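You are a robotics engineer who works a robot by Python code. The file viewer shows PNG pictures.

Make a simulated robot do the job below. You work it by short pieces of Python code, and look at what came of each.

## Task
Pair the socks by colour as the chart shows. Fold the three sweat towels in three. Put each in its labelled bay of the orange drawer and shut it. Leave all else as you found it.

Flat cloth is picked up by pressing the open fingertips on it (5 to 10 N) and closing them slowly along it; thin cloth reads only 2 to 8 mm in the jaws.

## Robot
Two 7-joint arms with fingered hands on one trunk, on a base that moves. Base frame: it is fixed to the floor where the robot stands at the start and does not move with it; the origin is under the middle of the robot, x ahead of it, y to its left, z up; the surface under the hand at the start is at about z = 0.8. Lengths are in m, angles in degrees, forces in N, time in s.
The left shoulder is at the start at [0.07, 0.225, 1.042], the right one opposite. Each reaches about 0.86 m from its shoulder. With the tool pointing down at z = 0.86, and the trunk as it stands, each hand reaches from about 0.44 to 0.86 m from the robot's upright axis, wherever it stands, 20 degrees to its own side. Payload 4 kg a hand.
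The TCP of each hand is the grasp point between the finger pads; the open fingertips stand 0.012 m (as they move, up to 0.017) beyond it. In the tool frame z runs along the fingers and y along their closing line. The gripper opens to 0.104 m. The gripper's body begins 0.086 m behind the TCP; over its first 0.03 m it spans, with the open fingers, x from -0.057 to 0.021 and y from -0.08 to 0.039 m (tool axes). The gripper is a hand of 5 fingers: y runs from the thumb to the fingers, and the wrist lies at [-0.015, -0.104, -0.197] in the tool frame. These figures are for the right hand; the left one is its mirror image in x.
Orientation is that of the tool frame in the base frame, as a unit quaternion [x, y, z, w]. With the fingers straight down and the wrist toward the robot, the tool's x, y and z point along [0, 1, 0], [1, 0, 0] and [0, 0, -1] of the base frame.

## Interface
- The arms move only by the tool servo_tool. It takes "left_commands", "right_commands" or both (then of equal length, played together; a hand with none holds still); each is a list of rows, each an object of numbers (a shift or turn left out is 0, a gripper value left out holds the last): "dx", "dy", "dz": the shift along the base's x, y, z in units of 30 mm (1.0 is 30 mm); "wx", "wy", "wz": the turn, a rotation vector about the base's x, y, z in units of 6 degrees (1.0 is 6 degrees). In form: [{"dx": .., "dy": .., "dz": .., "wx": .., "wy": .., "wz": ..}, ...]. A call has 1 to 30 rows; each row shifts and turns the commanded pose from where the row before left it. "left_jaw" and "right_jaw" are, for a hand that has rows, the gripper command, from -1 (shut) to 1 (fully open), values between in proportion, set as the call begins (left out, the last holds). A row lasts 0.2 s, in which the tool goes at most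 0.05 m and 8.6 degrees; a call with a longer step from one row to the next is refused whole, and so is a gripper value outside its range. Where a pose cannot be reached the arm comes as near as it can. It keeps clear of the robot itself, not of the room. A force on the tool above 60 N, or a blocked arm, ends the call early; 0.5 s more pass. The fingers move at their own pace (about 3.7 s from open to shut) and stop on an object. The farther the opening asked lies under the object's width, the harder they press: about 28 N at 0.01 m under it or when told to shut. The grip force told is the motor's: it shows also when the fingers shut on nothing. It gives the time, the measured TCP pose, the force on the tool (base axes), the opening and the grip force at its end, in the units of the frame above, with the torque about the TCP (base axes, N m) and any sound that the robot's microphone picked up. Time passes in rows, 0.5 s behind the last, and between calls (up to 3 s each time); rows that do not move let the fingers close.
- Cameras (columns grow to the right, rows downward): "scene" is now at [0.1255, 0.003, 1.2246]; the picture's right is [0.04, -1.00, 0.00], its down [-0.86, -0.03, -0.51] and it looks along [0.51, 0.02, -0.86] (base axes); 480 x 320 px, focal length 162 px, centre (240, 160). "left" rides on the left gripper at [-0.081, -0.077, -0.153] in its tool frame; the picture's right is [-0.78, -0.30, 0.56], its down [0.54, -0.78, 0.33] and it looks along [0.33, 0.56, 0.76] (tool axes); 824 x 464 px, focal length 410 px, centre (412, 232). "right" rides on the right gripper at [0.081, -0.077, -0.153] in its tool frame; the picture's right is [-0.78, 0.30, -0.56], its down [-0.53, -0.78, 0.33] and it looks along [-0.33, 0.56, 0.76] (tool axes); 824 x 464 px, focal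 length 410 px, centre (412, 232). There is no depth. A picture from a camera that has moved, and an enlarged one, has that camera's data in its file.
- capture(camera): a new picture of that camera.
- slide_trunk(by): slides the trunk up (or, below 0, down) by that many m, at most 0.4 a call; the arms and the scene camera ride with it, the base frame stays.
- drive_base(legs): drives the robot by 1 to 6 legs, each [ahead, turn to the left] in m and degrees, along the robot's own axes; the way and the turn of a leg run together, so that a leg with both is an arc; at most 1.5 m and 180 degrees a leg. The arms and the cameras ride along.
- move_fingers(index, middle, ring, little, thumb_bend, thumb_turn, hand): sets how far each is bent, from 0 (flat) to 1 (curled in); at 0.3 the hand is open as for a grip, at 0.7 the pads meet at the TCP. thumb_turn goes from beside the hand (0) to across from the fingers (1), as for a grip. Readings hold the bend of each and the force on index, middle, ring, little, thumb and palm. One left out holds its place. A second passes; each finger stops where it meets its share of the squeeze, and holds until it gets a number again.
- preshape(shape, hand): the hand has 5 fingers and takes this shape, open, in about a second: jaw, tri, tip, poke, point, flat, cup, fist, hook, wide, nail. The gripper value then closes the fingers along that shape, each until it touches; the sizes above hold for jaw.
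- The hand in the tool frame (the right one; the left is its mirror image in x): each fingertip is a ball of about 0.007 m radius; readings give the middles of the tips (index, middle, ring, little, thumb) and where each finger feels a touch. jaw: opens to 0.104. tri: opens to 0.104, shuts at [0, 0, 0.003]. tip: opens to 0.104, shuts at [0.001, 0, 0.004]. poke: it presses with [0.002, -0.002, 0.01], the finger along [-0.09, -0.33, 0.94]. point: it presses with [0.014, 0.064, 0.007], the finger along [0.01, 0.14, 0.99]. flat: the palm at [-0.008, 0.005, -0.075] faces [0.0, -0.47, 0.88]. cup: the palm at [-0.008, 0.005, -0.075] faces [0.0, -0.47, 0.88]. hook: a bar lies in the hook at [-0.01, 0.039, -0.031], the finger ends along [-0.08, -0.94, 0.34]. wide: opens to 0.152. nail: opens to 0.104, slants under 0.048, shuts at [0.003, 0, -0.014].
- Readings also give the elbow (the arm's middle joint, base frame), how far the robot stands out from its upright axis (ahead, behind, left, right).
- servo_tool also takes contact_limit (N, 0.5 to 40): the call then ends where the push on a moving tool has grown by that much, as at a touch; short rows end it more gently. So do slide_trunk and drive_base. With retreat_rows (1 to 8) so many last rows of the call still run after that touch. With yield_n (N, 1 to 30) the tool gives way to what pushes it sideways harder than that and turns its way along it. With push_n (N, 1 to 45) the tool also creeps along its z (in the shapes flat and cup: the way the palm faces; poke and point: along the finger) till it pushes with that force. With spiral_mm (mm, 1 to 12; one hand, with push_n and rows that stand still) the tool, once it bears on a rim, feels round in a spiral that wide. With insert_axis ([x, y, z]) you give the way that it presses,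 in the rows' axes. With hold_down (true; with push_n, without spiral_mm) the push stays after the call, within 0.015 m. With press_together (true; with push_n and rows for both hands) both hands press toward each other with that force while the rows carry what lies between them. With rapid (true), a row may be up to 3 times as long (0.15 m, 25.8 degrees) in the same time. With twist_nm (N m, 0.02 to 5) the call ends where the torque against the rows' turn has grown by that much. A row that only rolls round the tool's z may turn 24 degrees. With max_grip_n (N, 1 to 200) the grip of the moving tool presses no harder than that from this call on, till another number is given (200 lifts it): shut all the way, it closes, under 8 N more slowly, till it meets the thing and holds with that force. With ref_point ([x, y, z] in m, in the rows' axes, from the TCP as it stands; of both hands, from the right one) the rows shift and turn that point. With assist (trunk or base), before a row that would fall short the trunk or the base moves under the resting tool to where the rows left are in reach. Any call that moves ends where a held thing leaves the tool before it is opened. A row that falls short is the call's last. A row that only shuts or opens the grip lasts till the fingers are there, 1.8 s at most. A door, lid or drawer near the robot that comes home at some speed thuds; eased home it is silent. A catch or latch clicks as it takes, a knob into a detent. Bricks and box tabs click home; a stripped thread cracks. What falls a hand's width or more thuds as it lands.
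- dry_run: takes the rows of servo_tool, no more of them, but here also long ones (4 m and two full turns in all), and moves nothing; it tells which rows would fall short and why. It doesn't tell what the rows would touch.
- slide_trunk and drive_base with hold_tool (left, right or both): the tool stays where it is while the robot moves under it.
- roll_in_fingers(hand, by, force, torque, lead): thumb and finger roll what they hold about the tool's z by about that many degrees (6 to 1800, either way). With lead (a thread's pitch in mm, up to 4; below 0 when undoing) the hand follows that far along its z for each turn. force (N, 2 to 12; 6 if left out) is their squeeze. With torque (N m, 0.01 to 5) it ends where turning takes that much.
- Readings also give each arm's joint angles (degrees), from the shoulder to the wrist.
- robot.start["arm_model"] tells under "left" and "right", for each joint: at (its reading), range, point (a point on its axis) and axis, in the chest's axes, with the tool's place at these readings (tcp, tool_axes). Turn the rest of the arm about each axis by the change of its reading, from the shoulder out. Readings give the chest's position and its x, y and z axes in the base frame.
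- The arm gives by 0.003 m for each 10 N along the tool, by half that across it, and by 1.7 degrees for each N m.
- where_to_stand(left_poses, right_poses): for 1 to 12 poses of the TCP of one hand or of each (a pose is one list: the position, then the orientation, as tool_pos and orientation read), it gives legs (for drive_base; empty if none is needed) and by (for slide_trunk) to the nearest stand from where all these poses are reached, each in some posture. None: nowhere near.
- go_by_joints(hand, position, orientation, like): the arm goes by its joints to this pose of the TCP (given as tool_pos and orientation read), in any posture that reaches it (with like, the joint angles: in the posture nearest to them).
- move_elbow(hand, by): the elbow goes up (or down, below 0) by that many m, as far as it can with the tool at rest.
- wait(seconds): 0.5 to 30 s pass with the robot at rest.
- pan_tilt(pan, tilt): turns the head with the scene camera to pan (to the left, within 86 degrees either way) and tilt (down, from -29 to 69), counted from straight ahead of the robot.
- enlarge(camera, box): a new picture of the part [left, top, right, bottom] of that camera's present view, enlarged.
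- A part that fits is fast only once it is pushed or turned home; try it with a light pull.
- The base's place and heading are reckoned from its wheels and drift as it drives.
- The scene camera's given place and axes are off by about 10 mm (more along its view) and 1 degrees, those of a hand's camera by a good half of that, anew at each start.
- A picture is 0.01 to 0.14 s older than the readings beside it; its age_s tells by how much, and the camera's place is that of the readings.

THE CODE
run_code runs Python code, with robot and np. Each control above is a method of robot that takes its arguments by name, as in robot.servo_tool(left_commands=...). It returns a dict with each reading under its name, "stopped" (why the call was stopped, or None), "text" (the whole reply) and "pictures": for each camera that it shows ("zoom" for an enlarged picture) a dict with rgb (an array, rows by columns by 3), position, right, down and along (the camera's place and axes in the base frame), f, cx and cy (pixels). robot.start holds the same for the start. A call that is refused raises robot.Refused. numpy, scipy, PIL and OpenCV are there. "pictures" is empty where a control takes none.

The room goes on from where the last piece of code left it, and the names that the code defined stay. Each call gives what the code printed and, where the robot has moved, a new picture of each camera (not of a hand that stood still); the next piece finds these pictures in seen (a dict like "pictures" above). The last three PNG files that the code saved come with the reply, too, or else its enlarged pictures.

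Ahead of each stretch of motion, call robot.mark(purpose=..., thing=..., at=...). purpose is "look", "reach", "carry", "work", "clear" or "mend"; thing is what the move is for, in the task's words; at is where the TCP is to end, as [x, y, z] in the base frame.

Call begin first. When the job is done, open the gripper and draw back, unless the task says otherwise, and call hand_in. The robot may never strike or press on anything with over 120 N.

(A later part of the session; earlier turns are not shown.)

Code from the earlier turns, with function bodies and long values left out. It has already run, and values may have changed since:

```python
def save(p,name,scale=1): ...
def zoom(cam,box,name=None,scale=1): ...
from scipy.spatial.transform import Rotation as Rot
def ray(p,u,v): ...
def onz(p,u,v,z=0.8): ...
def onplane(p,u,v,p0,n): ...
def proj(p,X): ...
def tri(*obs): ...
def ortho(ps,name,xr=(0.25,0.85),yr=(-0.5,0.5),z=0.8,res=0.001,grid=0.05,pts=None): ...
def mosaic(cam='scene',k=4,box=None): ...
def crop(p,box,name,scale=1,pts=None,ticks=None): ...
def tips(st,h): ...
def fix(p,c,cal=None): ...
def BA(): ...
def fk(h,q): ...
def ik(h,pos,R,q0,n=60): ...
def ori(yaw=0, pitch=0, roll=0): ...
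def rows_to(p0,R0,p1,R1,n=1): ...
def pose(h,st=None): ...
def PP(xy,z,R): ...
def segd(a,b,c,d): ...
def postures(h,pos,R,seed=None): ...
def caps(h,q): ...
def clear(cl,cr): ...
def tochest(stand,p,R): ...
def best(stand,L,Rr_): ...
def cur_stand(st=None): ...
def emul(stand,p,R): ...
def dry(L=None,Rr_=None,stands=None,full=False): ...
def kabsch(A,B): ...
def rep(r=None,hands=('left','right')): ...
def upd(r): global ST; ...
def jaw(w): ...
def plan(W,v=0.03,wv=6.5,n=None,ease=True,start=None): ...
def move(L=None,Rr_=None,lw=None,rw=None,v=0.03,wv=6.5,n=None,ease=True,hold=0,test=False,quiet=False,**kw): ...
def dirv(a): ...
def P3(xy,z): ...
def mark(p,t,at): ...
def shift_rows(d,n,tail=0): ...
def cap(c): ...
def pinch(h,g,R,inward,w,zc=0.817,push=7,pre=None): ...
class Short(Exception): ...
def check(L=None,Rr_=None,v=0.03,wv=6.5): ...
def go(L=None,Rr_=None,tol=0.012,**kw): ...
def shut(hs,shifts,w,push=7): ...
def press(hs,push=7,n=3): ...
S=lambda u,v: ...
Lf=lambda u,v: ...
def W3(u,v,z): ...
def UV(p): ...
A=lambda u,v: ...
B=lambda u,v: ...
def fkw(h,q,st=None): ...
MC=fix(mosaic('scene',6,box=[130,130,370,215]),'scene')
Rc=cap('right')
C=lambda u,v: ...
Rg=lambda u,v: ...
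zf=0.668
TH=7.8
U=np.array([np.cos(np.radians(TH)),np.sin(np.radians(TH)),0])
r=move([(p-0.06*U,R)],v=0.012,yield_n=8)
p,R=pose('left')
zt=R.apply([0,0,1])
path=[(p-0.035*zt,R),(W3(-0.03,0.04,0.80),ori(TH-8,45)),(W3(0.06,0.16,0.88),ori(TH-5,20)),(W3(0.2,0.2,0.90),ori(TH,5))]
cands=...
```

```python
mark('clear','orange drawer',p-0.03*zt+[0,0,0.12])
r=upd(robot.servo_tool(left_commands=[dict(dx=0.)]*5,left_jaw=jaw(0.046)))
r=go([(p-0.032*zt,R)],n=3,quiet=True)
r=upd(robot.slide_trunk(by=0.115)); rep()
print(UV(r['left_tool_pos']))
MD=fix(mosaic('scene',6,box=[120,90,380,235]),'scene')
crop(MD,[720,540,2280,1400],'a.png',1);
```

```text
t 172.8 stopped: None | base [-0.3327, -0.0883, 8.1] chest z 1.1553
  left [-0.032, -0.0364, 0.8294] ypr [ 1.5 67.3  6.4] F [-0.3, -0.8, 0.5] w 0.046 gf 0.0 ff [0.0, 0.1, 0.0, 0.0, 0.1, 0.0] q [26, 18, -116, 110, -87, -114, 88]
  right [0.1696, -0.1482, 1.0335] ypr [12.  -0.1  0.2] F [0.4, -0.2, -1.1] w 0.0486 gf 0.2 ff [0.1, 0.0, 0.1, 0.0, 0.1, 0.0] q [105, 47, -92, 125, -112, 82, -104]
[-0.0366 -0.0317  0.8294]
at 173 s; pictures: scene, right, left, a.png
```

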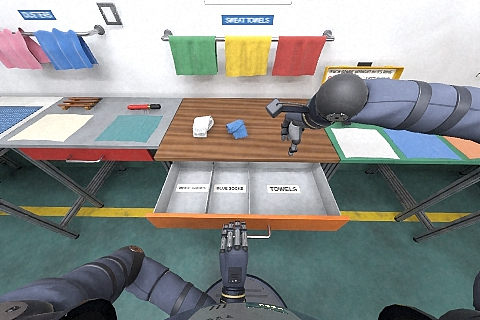

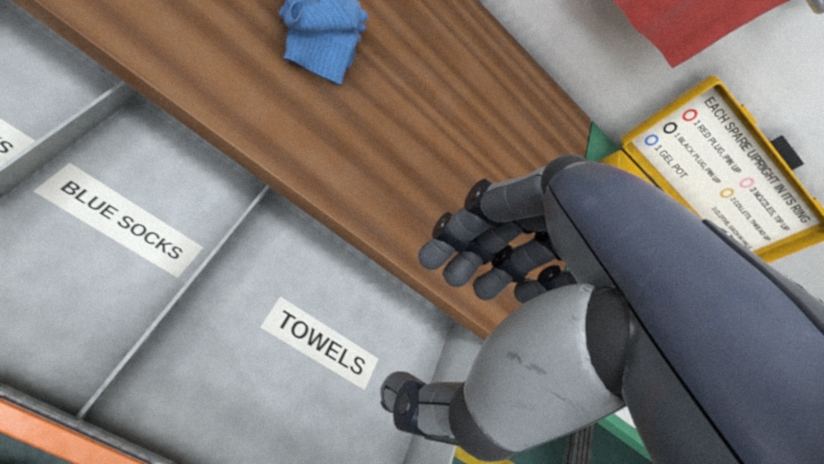

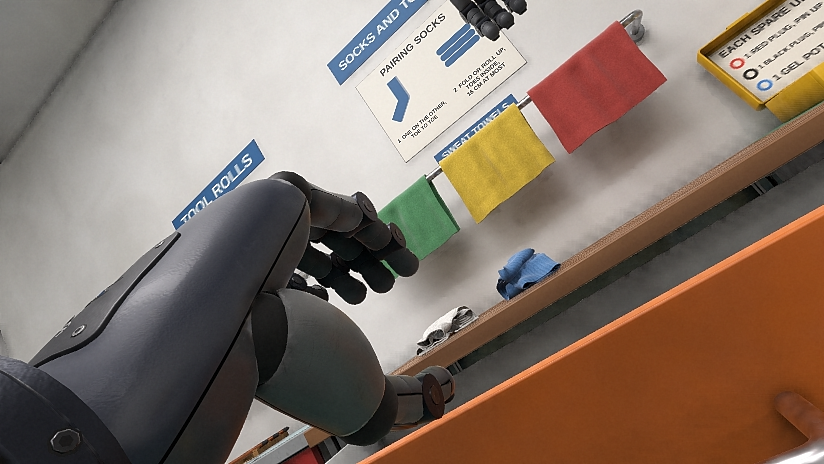

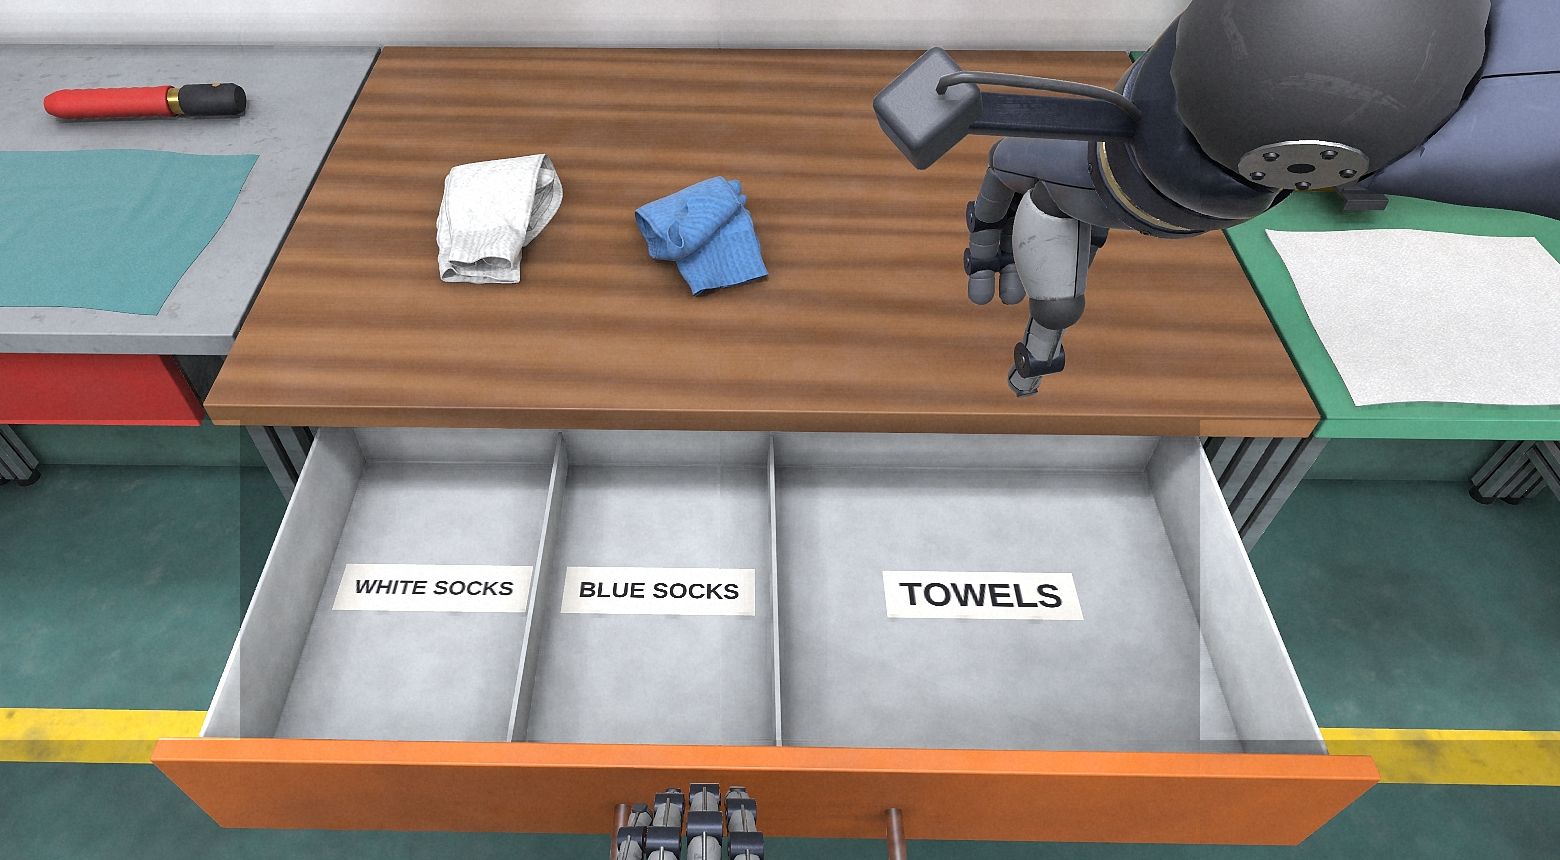

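```python
path=[(W3(0.03,0.0,0.86),ori(TH-12,58)),(W3(0.14,0.1,0.90),ori(TH-10,28)),(W3(0.27,0.19,0.915),ori(TH,5))]
print(check(path))
st=(*W3(-0.21,-0.047,0)[:2],8.1,1.155)
print(dry(path+[(np.array([0.53,0.265,0.87]),ori(10)),(np.array([0.53,0.265,0.815]),ori(10)),(W3(0.3,0.21,0.93),ori(TH)),(W3(0.17,0.215,0.8),ori(TH)),(W3(0.17,0.215,0.675),ori(TH))],None,[cur_stand()]*3+[st]*5))
for yw in (10,20,28):
  print(yw,dry(None,[(np.array([0.50,0.07,0.89]),ori(yw)),(np.array([0.505,0.07,0.815]),ori(yw)),(W3(0.3,0.03,0.93),ori(yw)),(W3(0.19,0.025,0.8),ori(TH+5)),(W3(0.19,0.025,0.675),ori(TH+5))],st)[:250])
```

```text
(True, 'every row is in reach')
every row is in reach
10 right hand would fall short: row 5 (row 5: the arm would meet the other arm; short by 0.081 m and 0.0 degrees; the last pose is in reach with the trunk moved by -0.1 m; with assist the robot looks for a place from which the rows are in reach)
20 right hand would fall short: row 5 (row 5: the arm would meet the other arm; short by 0.081 m and 0.0 degrees; the last pose is in reach with the trunk moved by -0.1 m; with assist the robot looks for a place from which the rows are in reach)
28 right hand would fall short: row 5 (row 5: the arm would meet the other arm; short by 0.081 m and 0.0 degrees; the last pose is in reach with the trunk moved by -0.1 m; with assist the robot looks for a place from which the rows are in reach)
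at 173 s; pictures: scene
```

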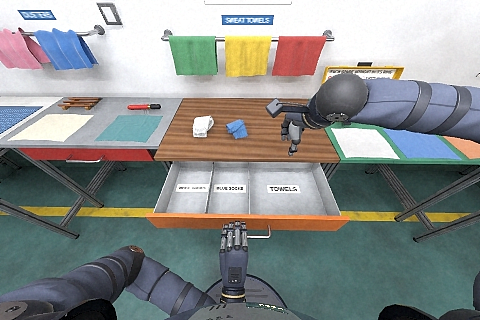

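```python
mark('reach','white socks',[0.53,0.265,0.815])
r=go(path,lw=0.104,v=0.036,quiet=True)
r=upd(robot.drive_base(legs=[[0.13,0]])); rep()
print(UV([*cur_stand()[:2],0]))
M=fix(mosaic('scene',4,box=[120,90,380,260]),'scene')
ortho(M,'o1.png',xr=(0.36,0.70),yr=(-0.05,0.40),z=0.812,res=0.0005)
ortho(cap('left'),'o2.png',xr=(0.36,0.70),yr=(-0.05,0.40),z=0.812,res=0.0005);
```

```text
t 177.8 stopped: None | base [-0.2046, -0.0675, 8.0] chest z 1.1563
  left [0.3707, 0.2438, 0.915] ypr [ 8.   5.1 -0.1] F [0.8, -0.7, 0.4] w 0.0979 gf 0.1 ff [0.0, 0.0, 0.1, 0.0, 0.0, 0.1] q [76, 52, -81, 104, 46, -65, 60]
  right [0.299, -0.1299, 1.0336] ypr [12.  -0.3  0.2] F [0.4, -0.3, -0.4] w 0.0486 gf 0.1 ff [0.1, 0.1, 0.0, 0.0, 0.0, 0.1] q [105, 47, -92, 125, -112, 81, -104]
[-0.2119 -0.0391  0.    ]
at 182 s; pictures: scene, right, left, o1.png, o2.png
```

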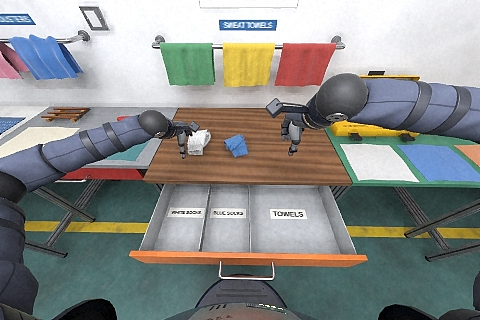

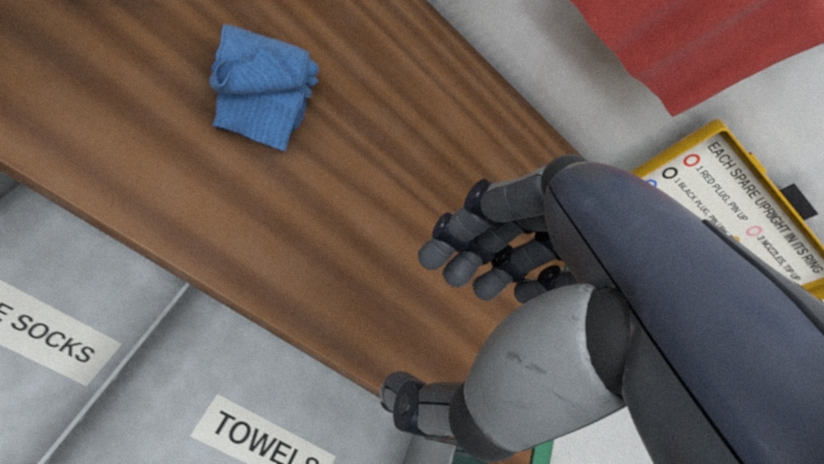

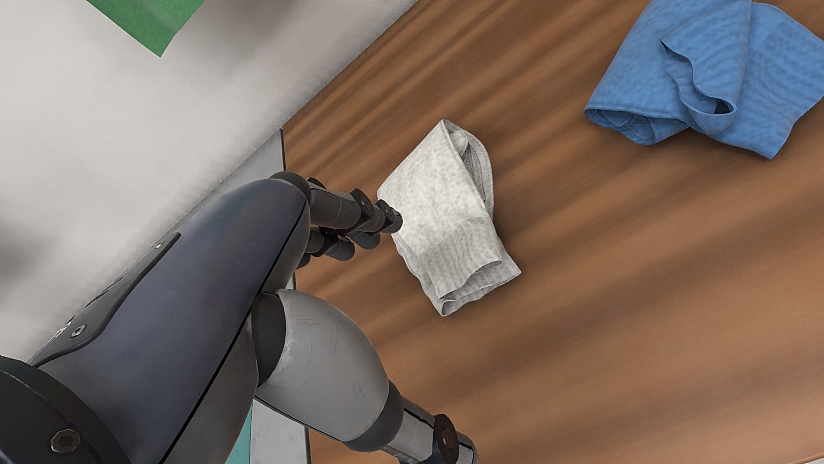

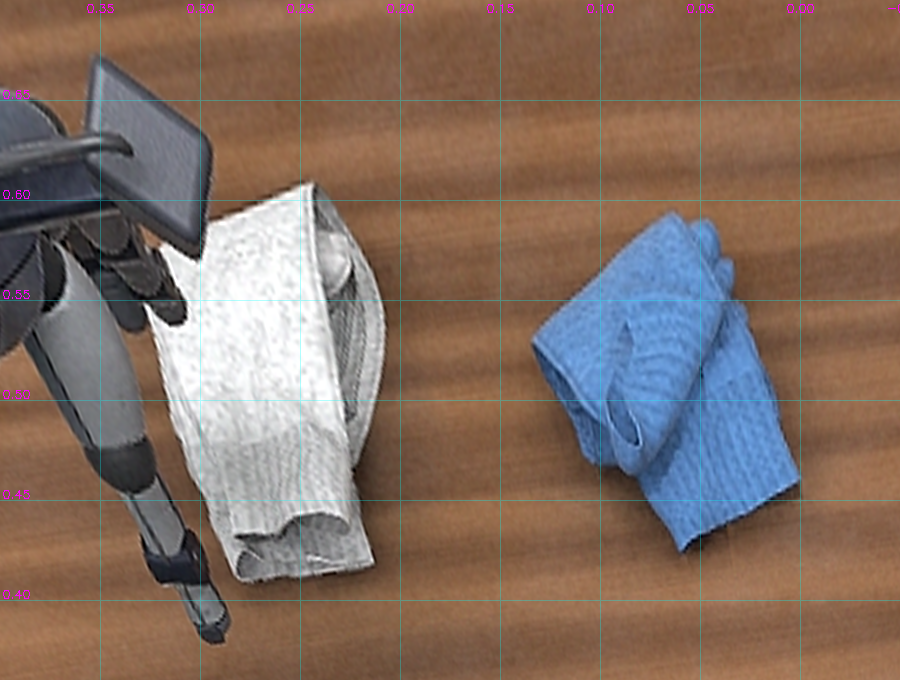

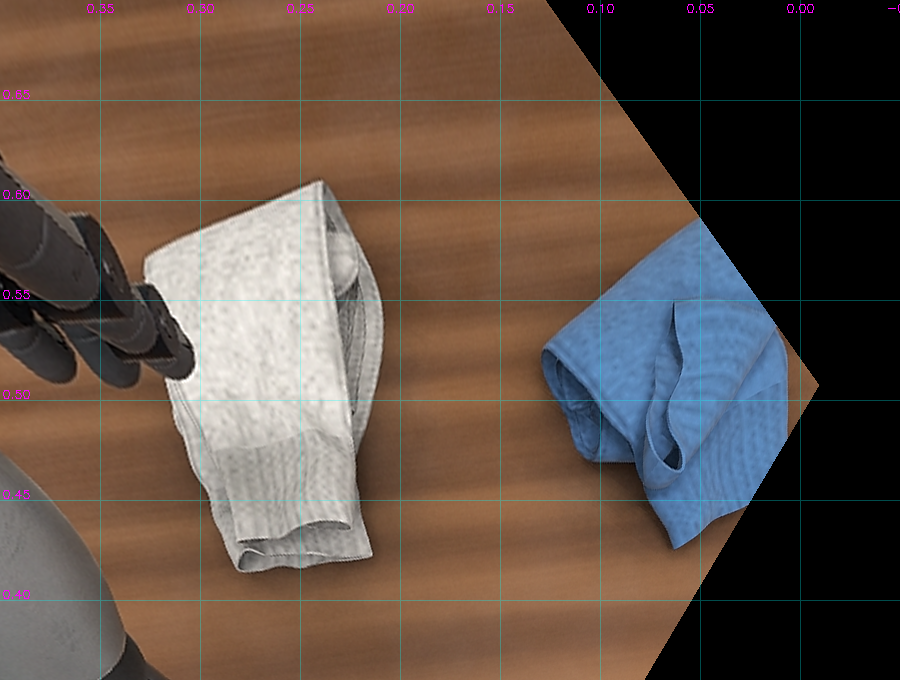

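```python
g=np.array([0.548,0.268]); Rg_=ori(16)
r=go([(P3(g,0.875)+[-0.03,-0.003,0],ori(14)),(P3(g,0.85),Rg_),(P3(g,0.822),Rg_)],lw=0.072,v=0.03,quiet=True)
press(('left',),n=4); shut(('left',),[(0,0)],0.072)
g,_=pose('left')
mark('carry','white socks',W3(0.2,0.215,0.68))
r=go([(g+[-0.01,0,0.06],ori(15)),(g+[-0.05,-0.005,0.125],ori(12))],v=0.022)
zoom('scene',[160,100,250,170],'z3.png',2); zoom('right',[0,0,400,260],'z1.png',1.2);
```

```text
pressed [([0.5469, 0.2678, 0.8218], [-0.5, -1.2, 6.0])]
t 193.8 stopped: None | base [-0.2047, -0.0675, 8.0] chest z 1.1563
  left [0.5465, 0.268, 0.8225] ypr [15.7 -0.2  0. ] F [-0.5, -1.4, 7.0] w 0.0 gf 28.2 ff [0.0, 0.0, 0.1, 0.0, 0.1, 0.0] q [75, 14, -78, 28, 59, -47, 30]
  > left joints allow a turn about the tool's z of: [20.0, -20.0]
t 196.5 stopped: None | base [-0.2047, -0.0675, 8.0] chest z 1.1556
  left [0.4972, 0.2632, 0.9448] ypr [12.1  0.4 -0.1] F [1.7, -0.5, 0.4] w 0.0 gf 28.0 ff [0.1, 0.0, 0.0, 0.0, 0.0, 0.0] q [82, 32, -78, 64, 58, -64, 40]
  > left joints allow a turn about the tool's z of: [60.0, -70.0]
at 197 s; pictures: scene, left, z3.png, z1.png
```

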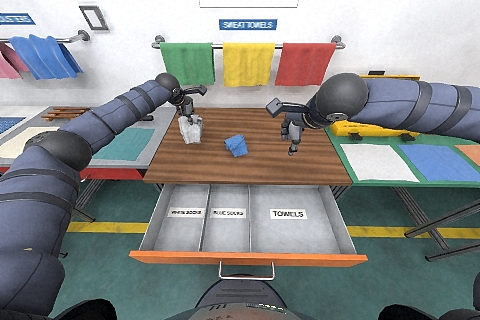

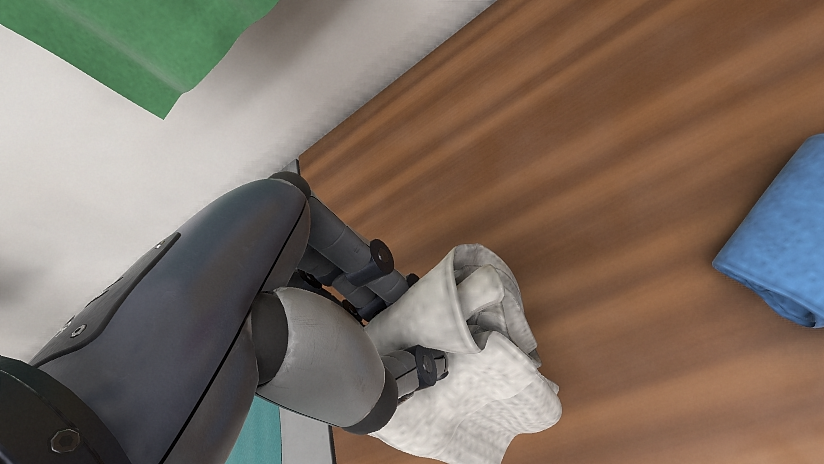

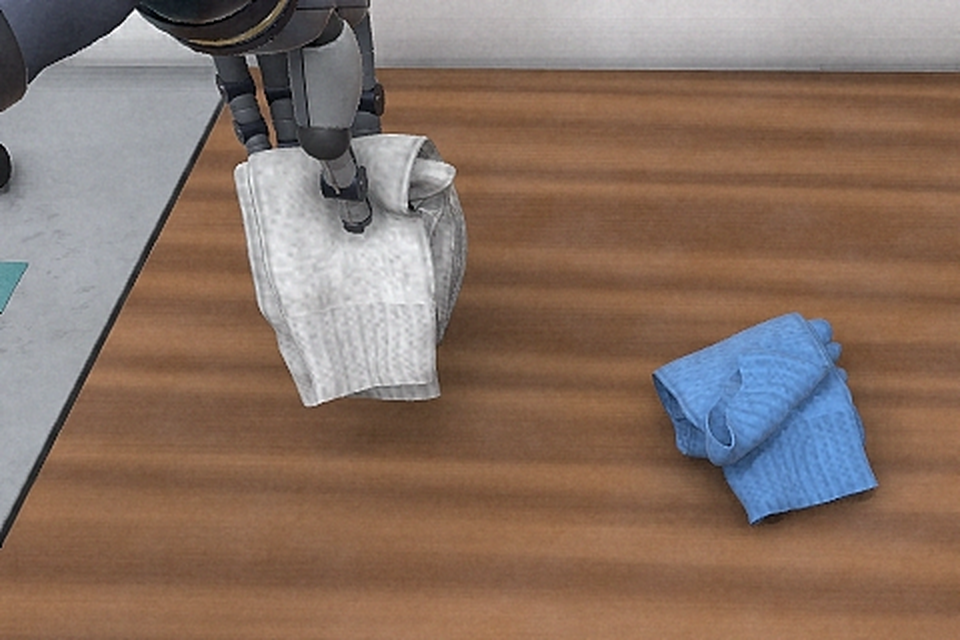

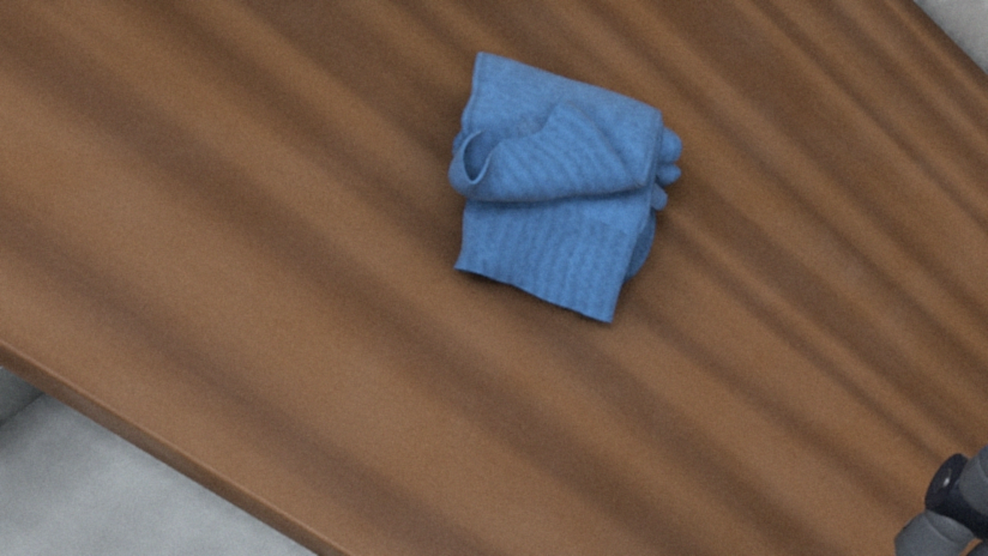

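```python
def orthoUV(ps,name,ur,vr,z,res=0.001,pts=None,grid=0.05):
    if isinstance(ps,dict): ps=[ps]
    Q=Rot.from_euler('z',-TH,degrees=True); qs=[]
    for p in ps:
        q=dict(p)
        for k in ('position','right','down','along'): q[k]=Q.apply(np.array(p[k],float))
        qs.append(q)
    return ortho(qs,name,xr=ur,yr=vr,z=z,res=res,pts=None if pts is None else [UV(P3(a,0)) for a in pts],grid=grid)
orthoUV(M,'o1.png',(-0.1,0.45),(-0.5,0.4),0.656)
orthoUV(M,'o2.png',(-0.1,0.45),(-0.5,0.4),0.772)
r=go([(W3(0.30,0.21,0.94),ori(TH+2)),(W3(0.22,0.215,0.87),ori(TH+2)),(W3(0.205,0.215,0.775),ori(TH+2))],v=0.028)
zoom('scene',[135,150,255,255],'z3.png',2);
```

```text
t 200.8 stopped: None | base [-0.2047, -0.0675, 8.0] chest z 1.1558
  left [0.1734, 0.2404, 0.7743] ypr [10.  -0.1  0.1] F [0.2, -2.1, 2.2] w 0.0 gf 28.1 ff [0.0, 0.0, 0.0, 0.1, 0.0, 0.1] q [52, 69, -90, 130, 18, -64, 83]
  > left joints allow a turn about the tool's z of: [40.0, -100.0]
at 201 s; pictures: scene, left, o1.png, o2.png, z3.png
```

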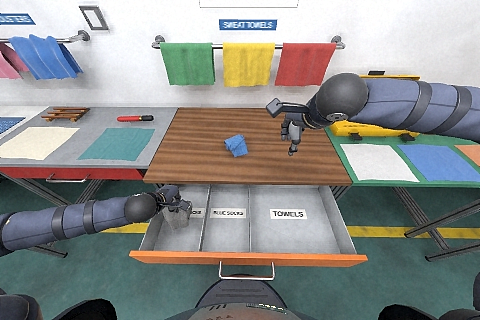

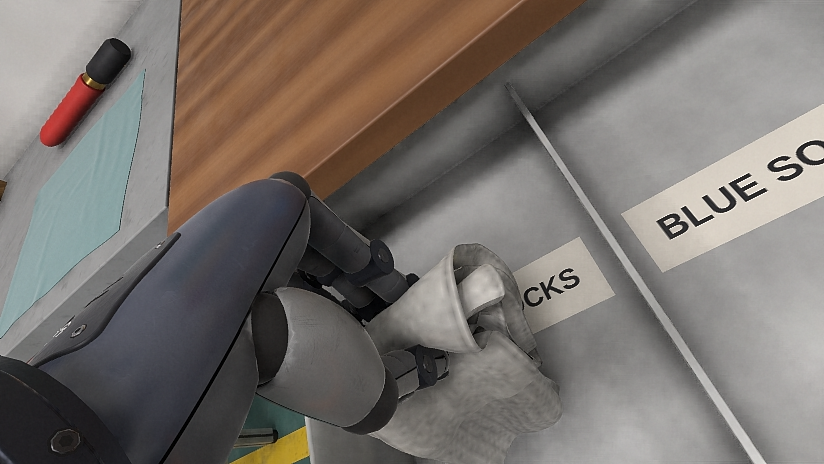

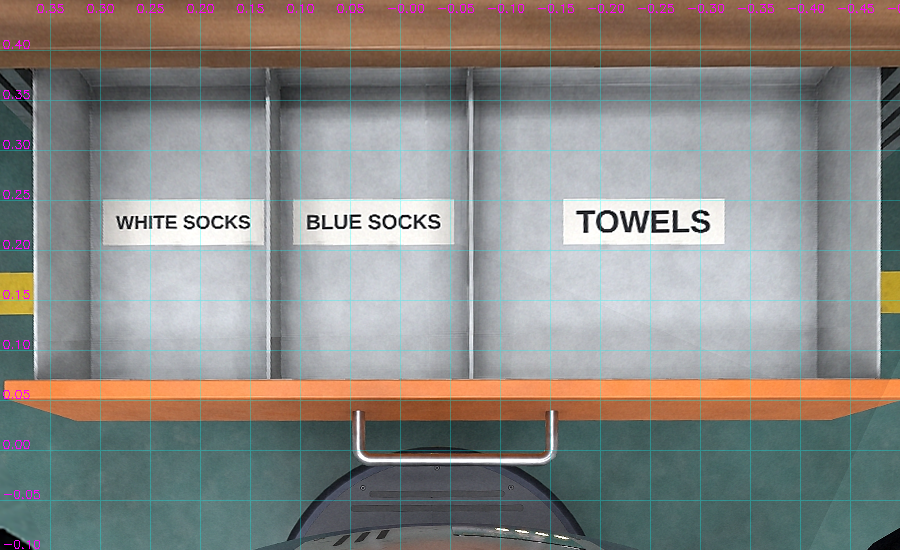

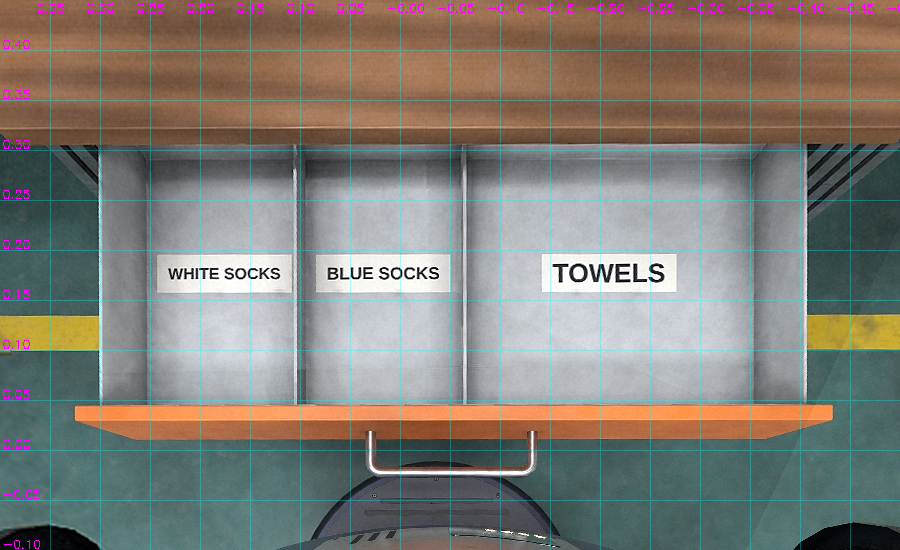

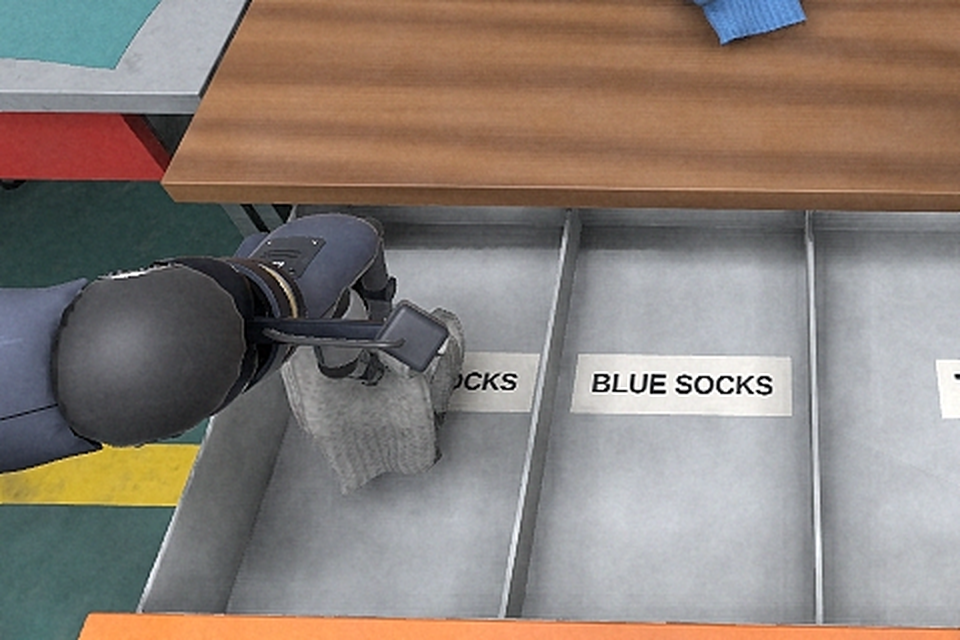

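```python
Rb=ori(TH+2)
r=go([(W3(0.225,0.215,0.752),Rb),(W3(0.22,0.215,0.733),Rb),(W3(0.185,0.215,0.722),Rb),(W3(0.15,0.215,0.712),Rb)],v=0.014)
zoom('scene',[140,185,230,255],'z3.png',2); zoom('left',[330,200,700,464],'z1.png',1.2);
```

```text
t 203.9 stopped: None | base [-0.2047, -0.0675, 8.0] chest z 1.1571
  left [0.1197, 0.2333, 0.7129] ypr [10.  -0.1  0.1] F [1.5, 0.2, 0.8] w 0.0 gf 28.4 ff [0.0, 0.1, 0.0, 0.0, 0.1, 0.0] q [42, 68, -96, 129, 0, -62, 94]
  > left joints allow a turn about the tool's z of: [50.0, -90.0]
at 205 s; pictures: scene, left, z3.png, z1.png
```

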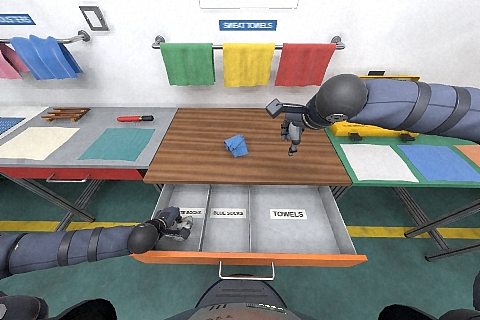

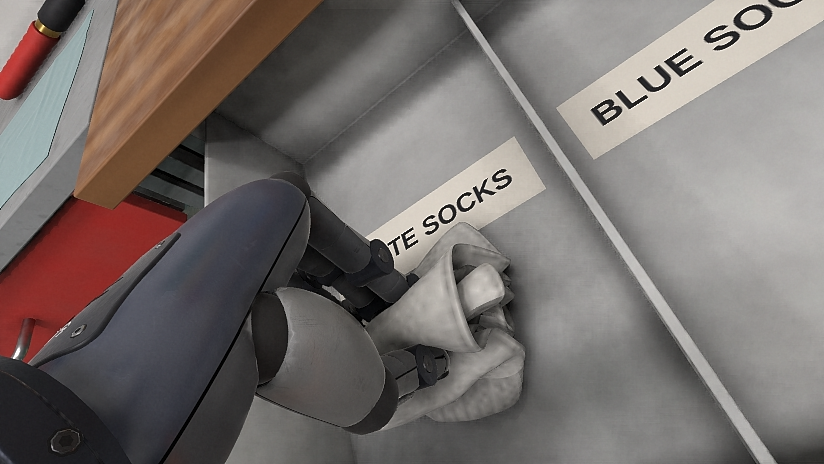

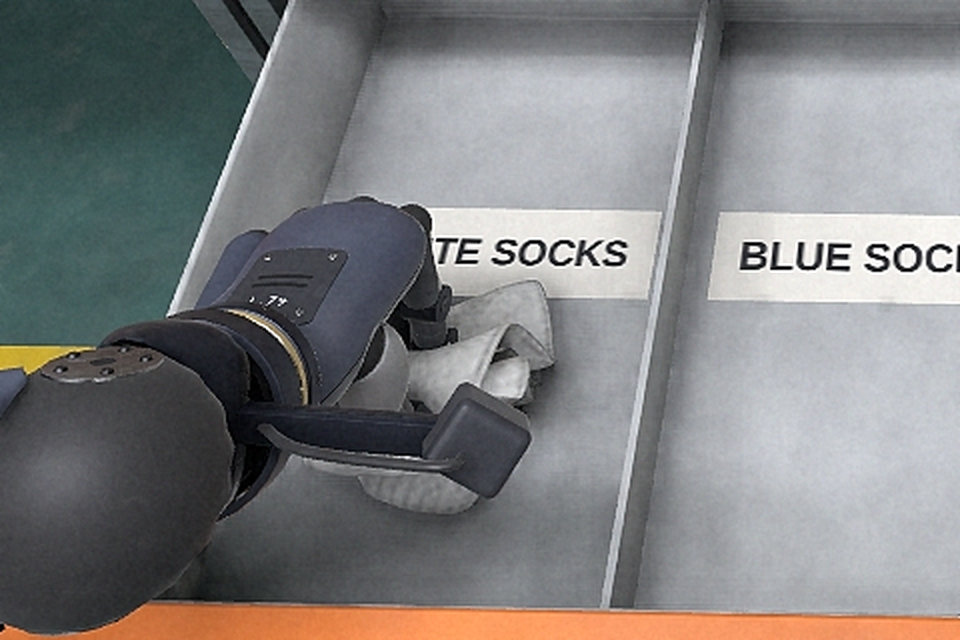

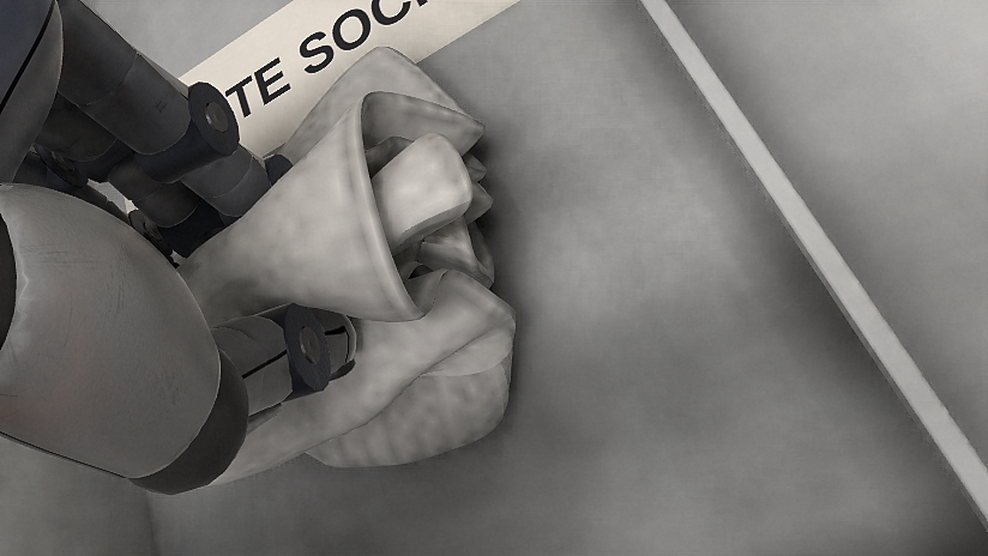

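```python
r=go([(W3(0.165,0.215,0.70),Rb),(W3(0.185,0.215,0.688),Rb)],v=0.012,quiet=True)
mark('clear','white socks',W3(0.25,0.3,0.92))
r=go([(W3(0.185,0.215,0.69),Rb),(W3(0.185,0.215,0.70),Rb)],lw=0.066,n=10,ease=False,quiet=True)
r=move([(W3(0.185,0.215,0.76),Rb),(W3(0.2,0.23,0.85),Rb),(W3(0.28,0.30,0.92),ori(TH))],v=0.035)
M=fix(mosaic('scene',6,box=[140,170,220,260]),'scene')
orthoUV(M,'o1.png',(0.03,0.33),(0.08,0.36),0.675,res=0.0004);
```

```text
t 215.6 stopped: None | base [-0.2047, -0.0675, 8.0] chest z 1.1553
  left [0.2367, 0.3361, 0.9198] ypr [ 7.9 -0.5 -0.3] F [0.6, -1.8, 2.4] w 0.0653 gf 0.1 ff [0.1, 0.0, 0.1, 0.0, 0.1, 0.0] q [71, 80, -76, 122, 58, -61, 49]
  > left joints allow a turn about the tool's z of: [210.0, -130.0]
at 216 s; pictures: scene, left, o1.png
```

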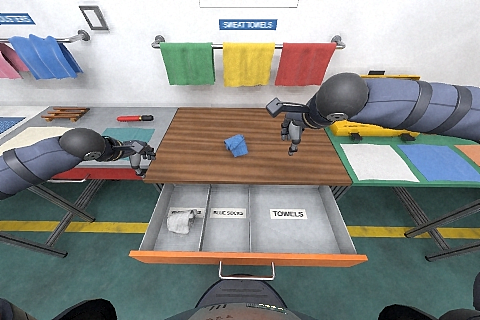

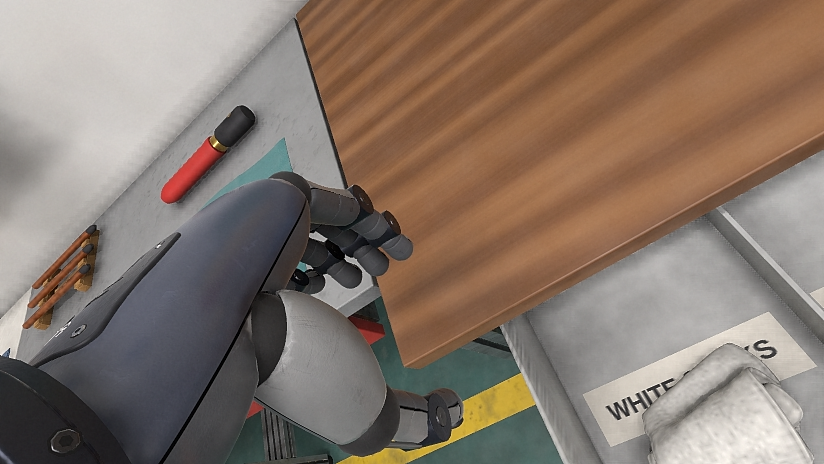

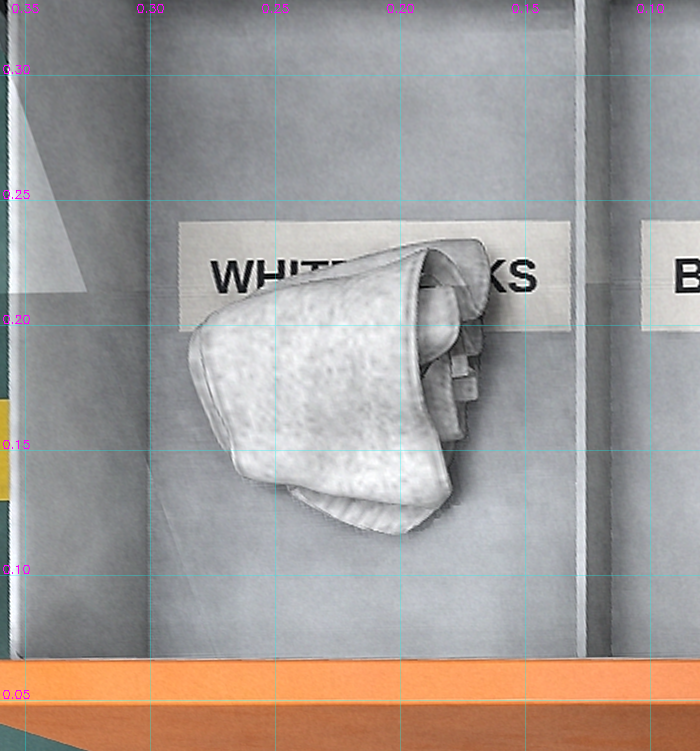

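```python
Ms=fix(mosaic('scene',6,box=[215,125,260,165]),'scene'); Rc=fix(mosaic('right',4,box=[190,10,340,160]),'right')
crop(Ms,[1320,780,1520,980],'a.png',4); crop(Rc,[780,40,1340,640],'r.png',1.4);
```

```text
at 216 s; pictures: a.png, r.png
```

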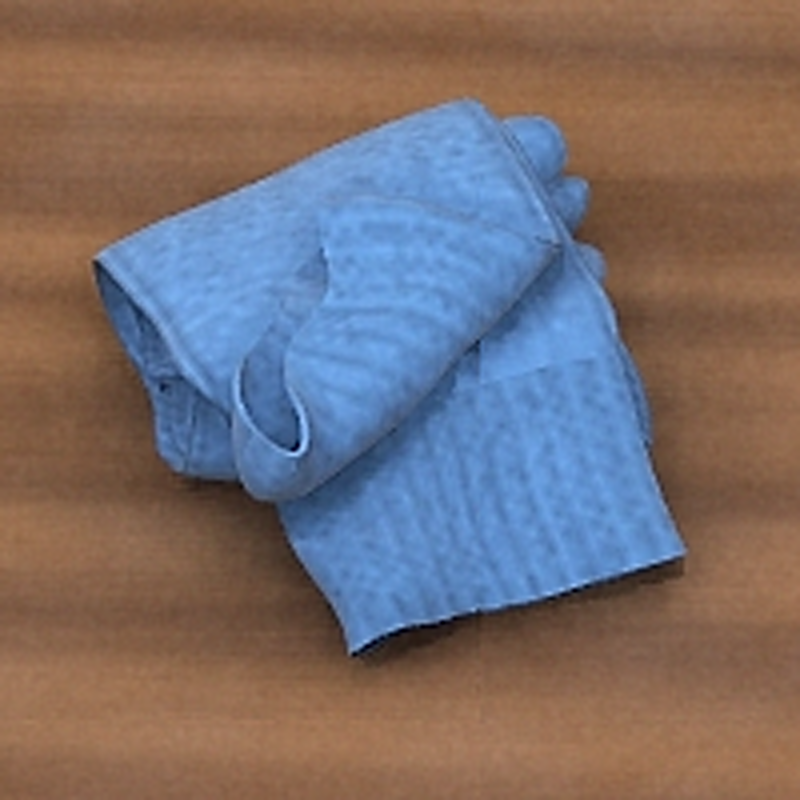

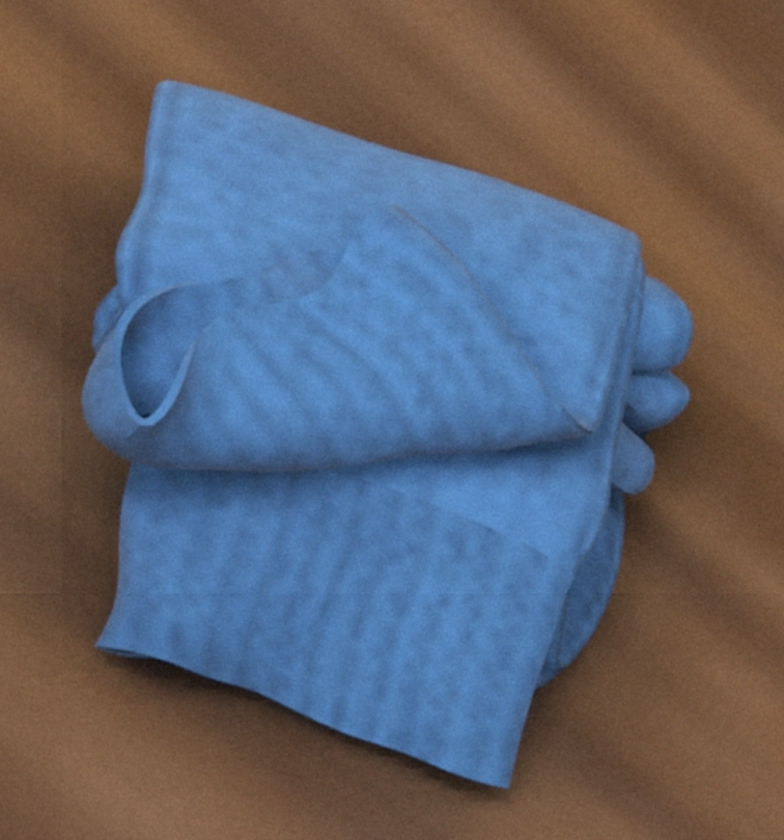

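```python
S=lambda u,v:(Ms,1320+u/4,780+v/4); Rg=lambda u,v:(Rc,780+u/1.4,40+v/1.4)
for n,o in dict(tip=[S(330,205),Rg(388,205)],zr=[S(562,245),Rg(595,430)],loop=[S(298,455),Rg(140,425)],F2l=[S(95,262),Rg(160,82)],F2r=[S(475,100),Rg(635,235)],cl=[S(352,655),Rg(97,648)],cr=[S(686,553),Rg(508,788)]).items():
    print(n,*tri(*o))
d=dirv(30); g0=np.array([0.532,0.082])
for pit in (0,6,10):
  print(pit,check(None,[(np.array([0.48,0.03,0.92]),ori(24,pit)),(P3(g0,0.875),ori(30,pit)),(P3(g0,0.853),ori(30,pit)),(P3(g0-0.035*d,0.853),ori(30,pit/2)),(P3(g0-0.028*d,0.82),ori(30))])[1][:200])
```

```text
tip [0.5044 0.0782 0.8562] [0.0011783088011210864, 0.0011783088011210591]
zr [0.515  0.0326 0.8419] [0.0005006994068730438, 0.0005006994068731055]
loop [0.4435 0.0731 0.845 ] [9.418696597848604e-05, 9.418696597829873e-05]
F2l [0.5163 0.1308 0.8235] [0.0007980727329021536, 0.0007980727329021488]
F2r [0.556  0.0569 0.8439] [0.000886644289133388, 0.0008866442891333801]
cl [0.4317 0.0617 0.8036] [0.00018098276897197705, 0.00018098276897189348]
cr [0.4703 0.0004 0.8027] [0.00010438116803122476, 0.00010438116803127505]
0 every row is in reach
6 every row is in reach
10 every row is in reach
at 216 s; pictures: scene
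```

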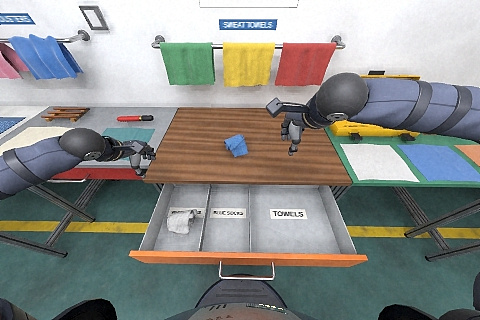

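```python
path=[(np.array([0.50,0.05,0.93]),ori(24,10)),(np.array([0.548,0.113,0.88]),ori(30,12)),(np.array([0.545,0.110,0.861]),ori(30,12)),(np.array([0.524,0.076,0.86]),ori(30,10)),(np.array([0.503,0.042,0.856]),ori(30,10)),(np.array([0.505,0.052,0.876]),ori(30,4))]
print(check(None,path))
mark('reach','blue socks',[0.513,0.075,0.82])
r=go(None,path[:2],rw=0.062,v=0.035,quiet=True)
r=go(None,path[2:],v=0.014)
zoom('scene',[205,115,280,170],'z3.png',2);
```

```text
(True, 'every row is in reach')
t 221.3 stopped: None | base [-0.2047, -0.0675, 8.0] chest z 1.1553
  right [0.5048, 0.0515, 0.8755] ypr [29.7  3.8  0.3] F [0.7, -1.1, -1.2] w 0.0612 gf 0.0 ff [0.1, 0.0, 0.0, 0.0, 0.0, 0.0] q [84, 8, -97, 56, -114, 45, -142]
  > right joints allow a turn about the tool's z of: [60.0, -10.0]
at 221 s; pictures: scene, right, z3.png
```

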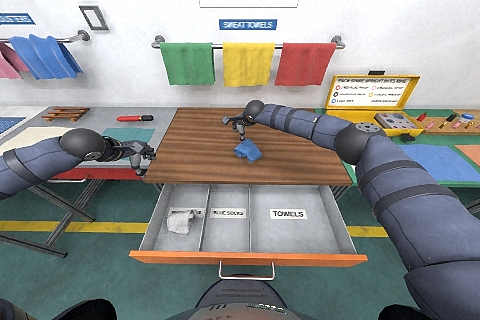

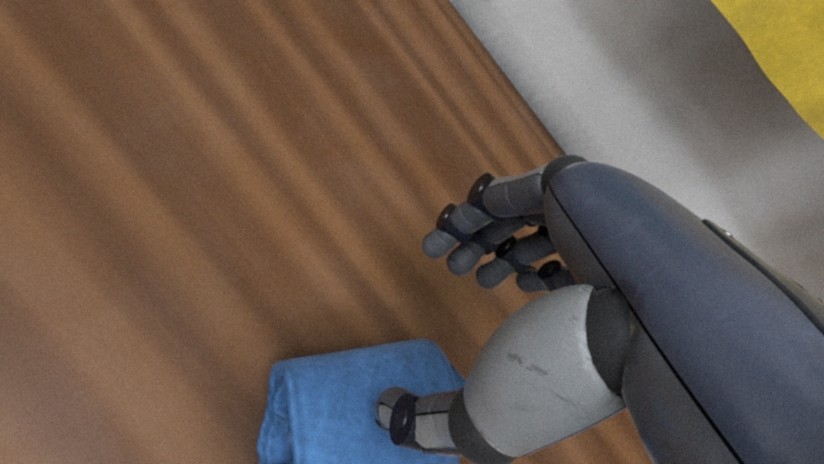

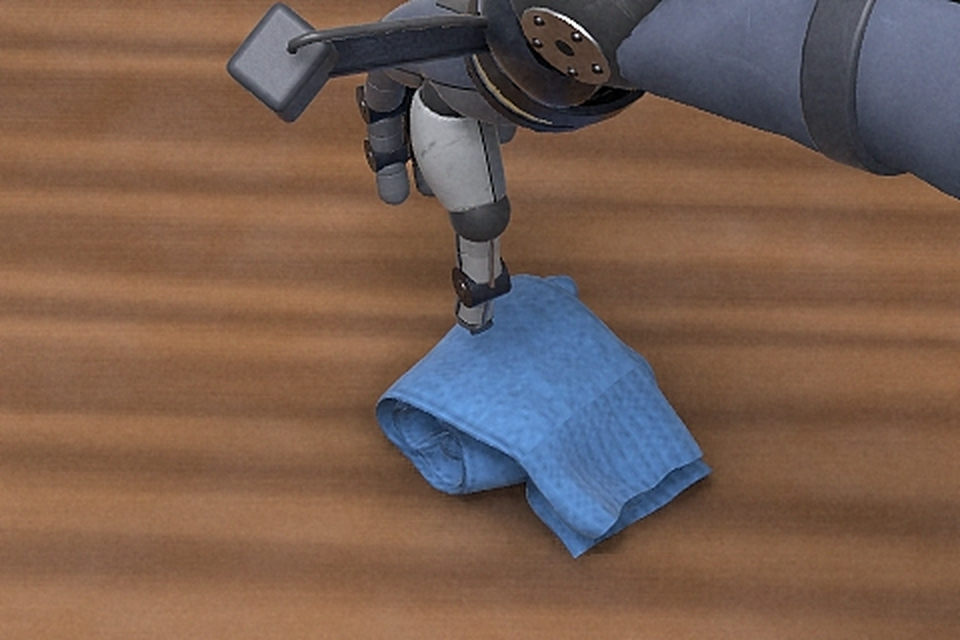

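```python
Ms=fix(mosaic('scene',6,box=[215,125,280,175]),'scene'); Rc=cap('right')
ortho(Ms,'o1.png',xr=(0.36,0.62),yr=(-0.12,0.16),z=0.825,res=0.0004)
ortho(Rc,'o2.png',xr=(0.36,0.62),yr=(-0.12,0.16),z=0.825,res=0.0004)
Z=lambda u,v:(Ms,(205+u/12.8)*6,(115+v/12.8)*6)
print(tri(Z(378,405),(Rc,274,364)),tri(Z(520,277),(Rc,425,340)))
for uv in ((577,557),(711,472),(450,493)): print(onz(*Z(*uv),0.803))
```

```text
(array([0.4511, 0.0686, 0.8511]), [0.004435486735413113, 0.004435486735413084]) (array([0.5306, 0.0294, 0.8431]), [0.008481230438402177, 0.008481230438402248])
[ 0.4353 -0.011   0.803 ]
[ 0.4866 -0.0563  0.803 ]
[0.4605 0.0398 0.803 ]
at 221 s; pictures: o1.png, o2.png
```

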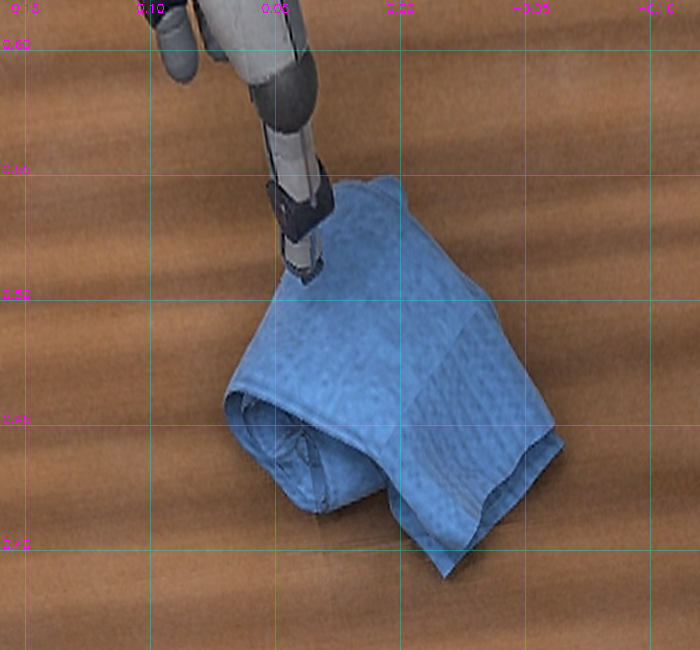

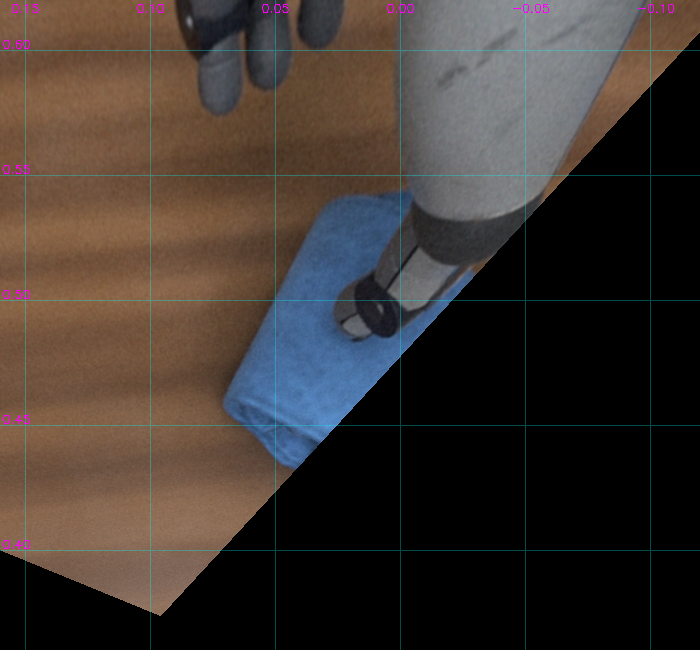

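```python
g=np.array([0.490,0.024]); Rg_=ori(50)
r=go(None,[(P3(g,0.865),ori(47)),(P3(g,0.823),Rg_)],v=0.02,quiet=True)
press(('right',),n=4); shut(('right',),[(0,0)],0.062)
g,_=pose('right')
mark('carry','blue socks',W3(0.2,0.025,0.68))
r=go(None,[(g+[-0.01,0,0.05],ori(47)),(g+[-0.08,0.0,0.10],ori(30))],v=0.022)
zoom('scene',[205,115,295,175],'z3.png',2); zoom('left',[500,0,824,240],'z1.png',1.2);
```

```text
Traceback (most recent call last):
  File "code79", line 2, in <module>
    r=go(None,[(P3(g,0.865),ori(47)),(P3(g,0.823),Rg_)],v=0.02,quiet=True)
  File "code37", line 10, in go
    if not ok: raise Short(t)
               ^^^^^^^^^^^^^^
Short: right hand would fall short: row 5, 6, 7 (row 5: joint 7 at its end (1 is at the shoulder); short by 0.013 m and 1.0 degrees; another posture of the arm reaches the last pose; with assist the robot looks for a place from which the rows are in reach)
at 221 s; pictures: scene
```

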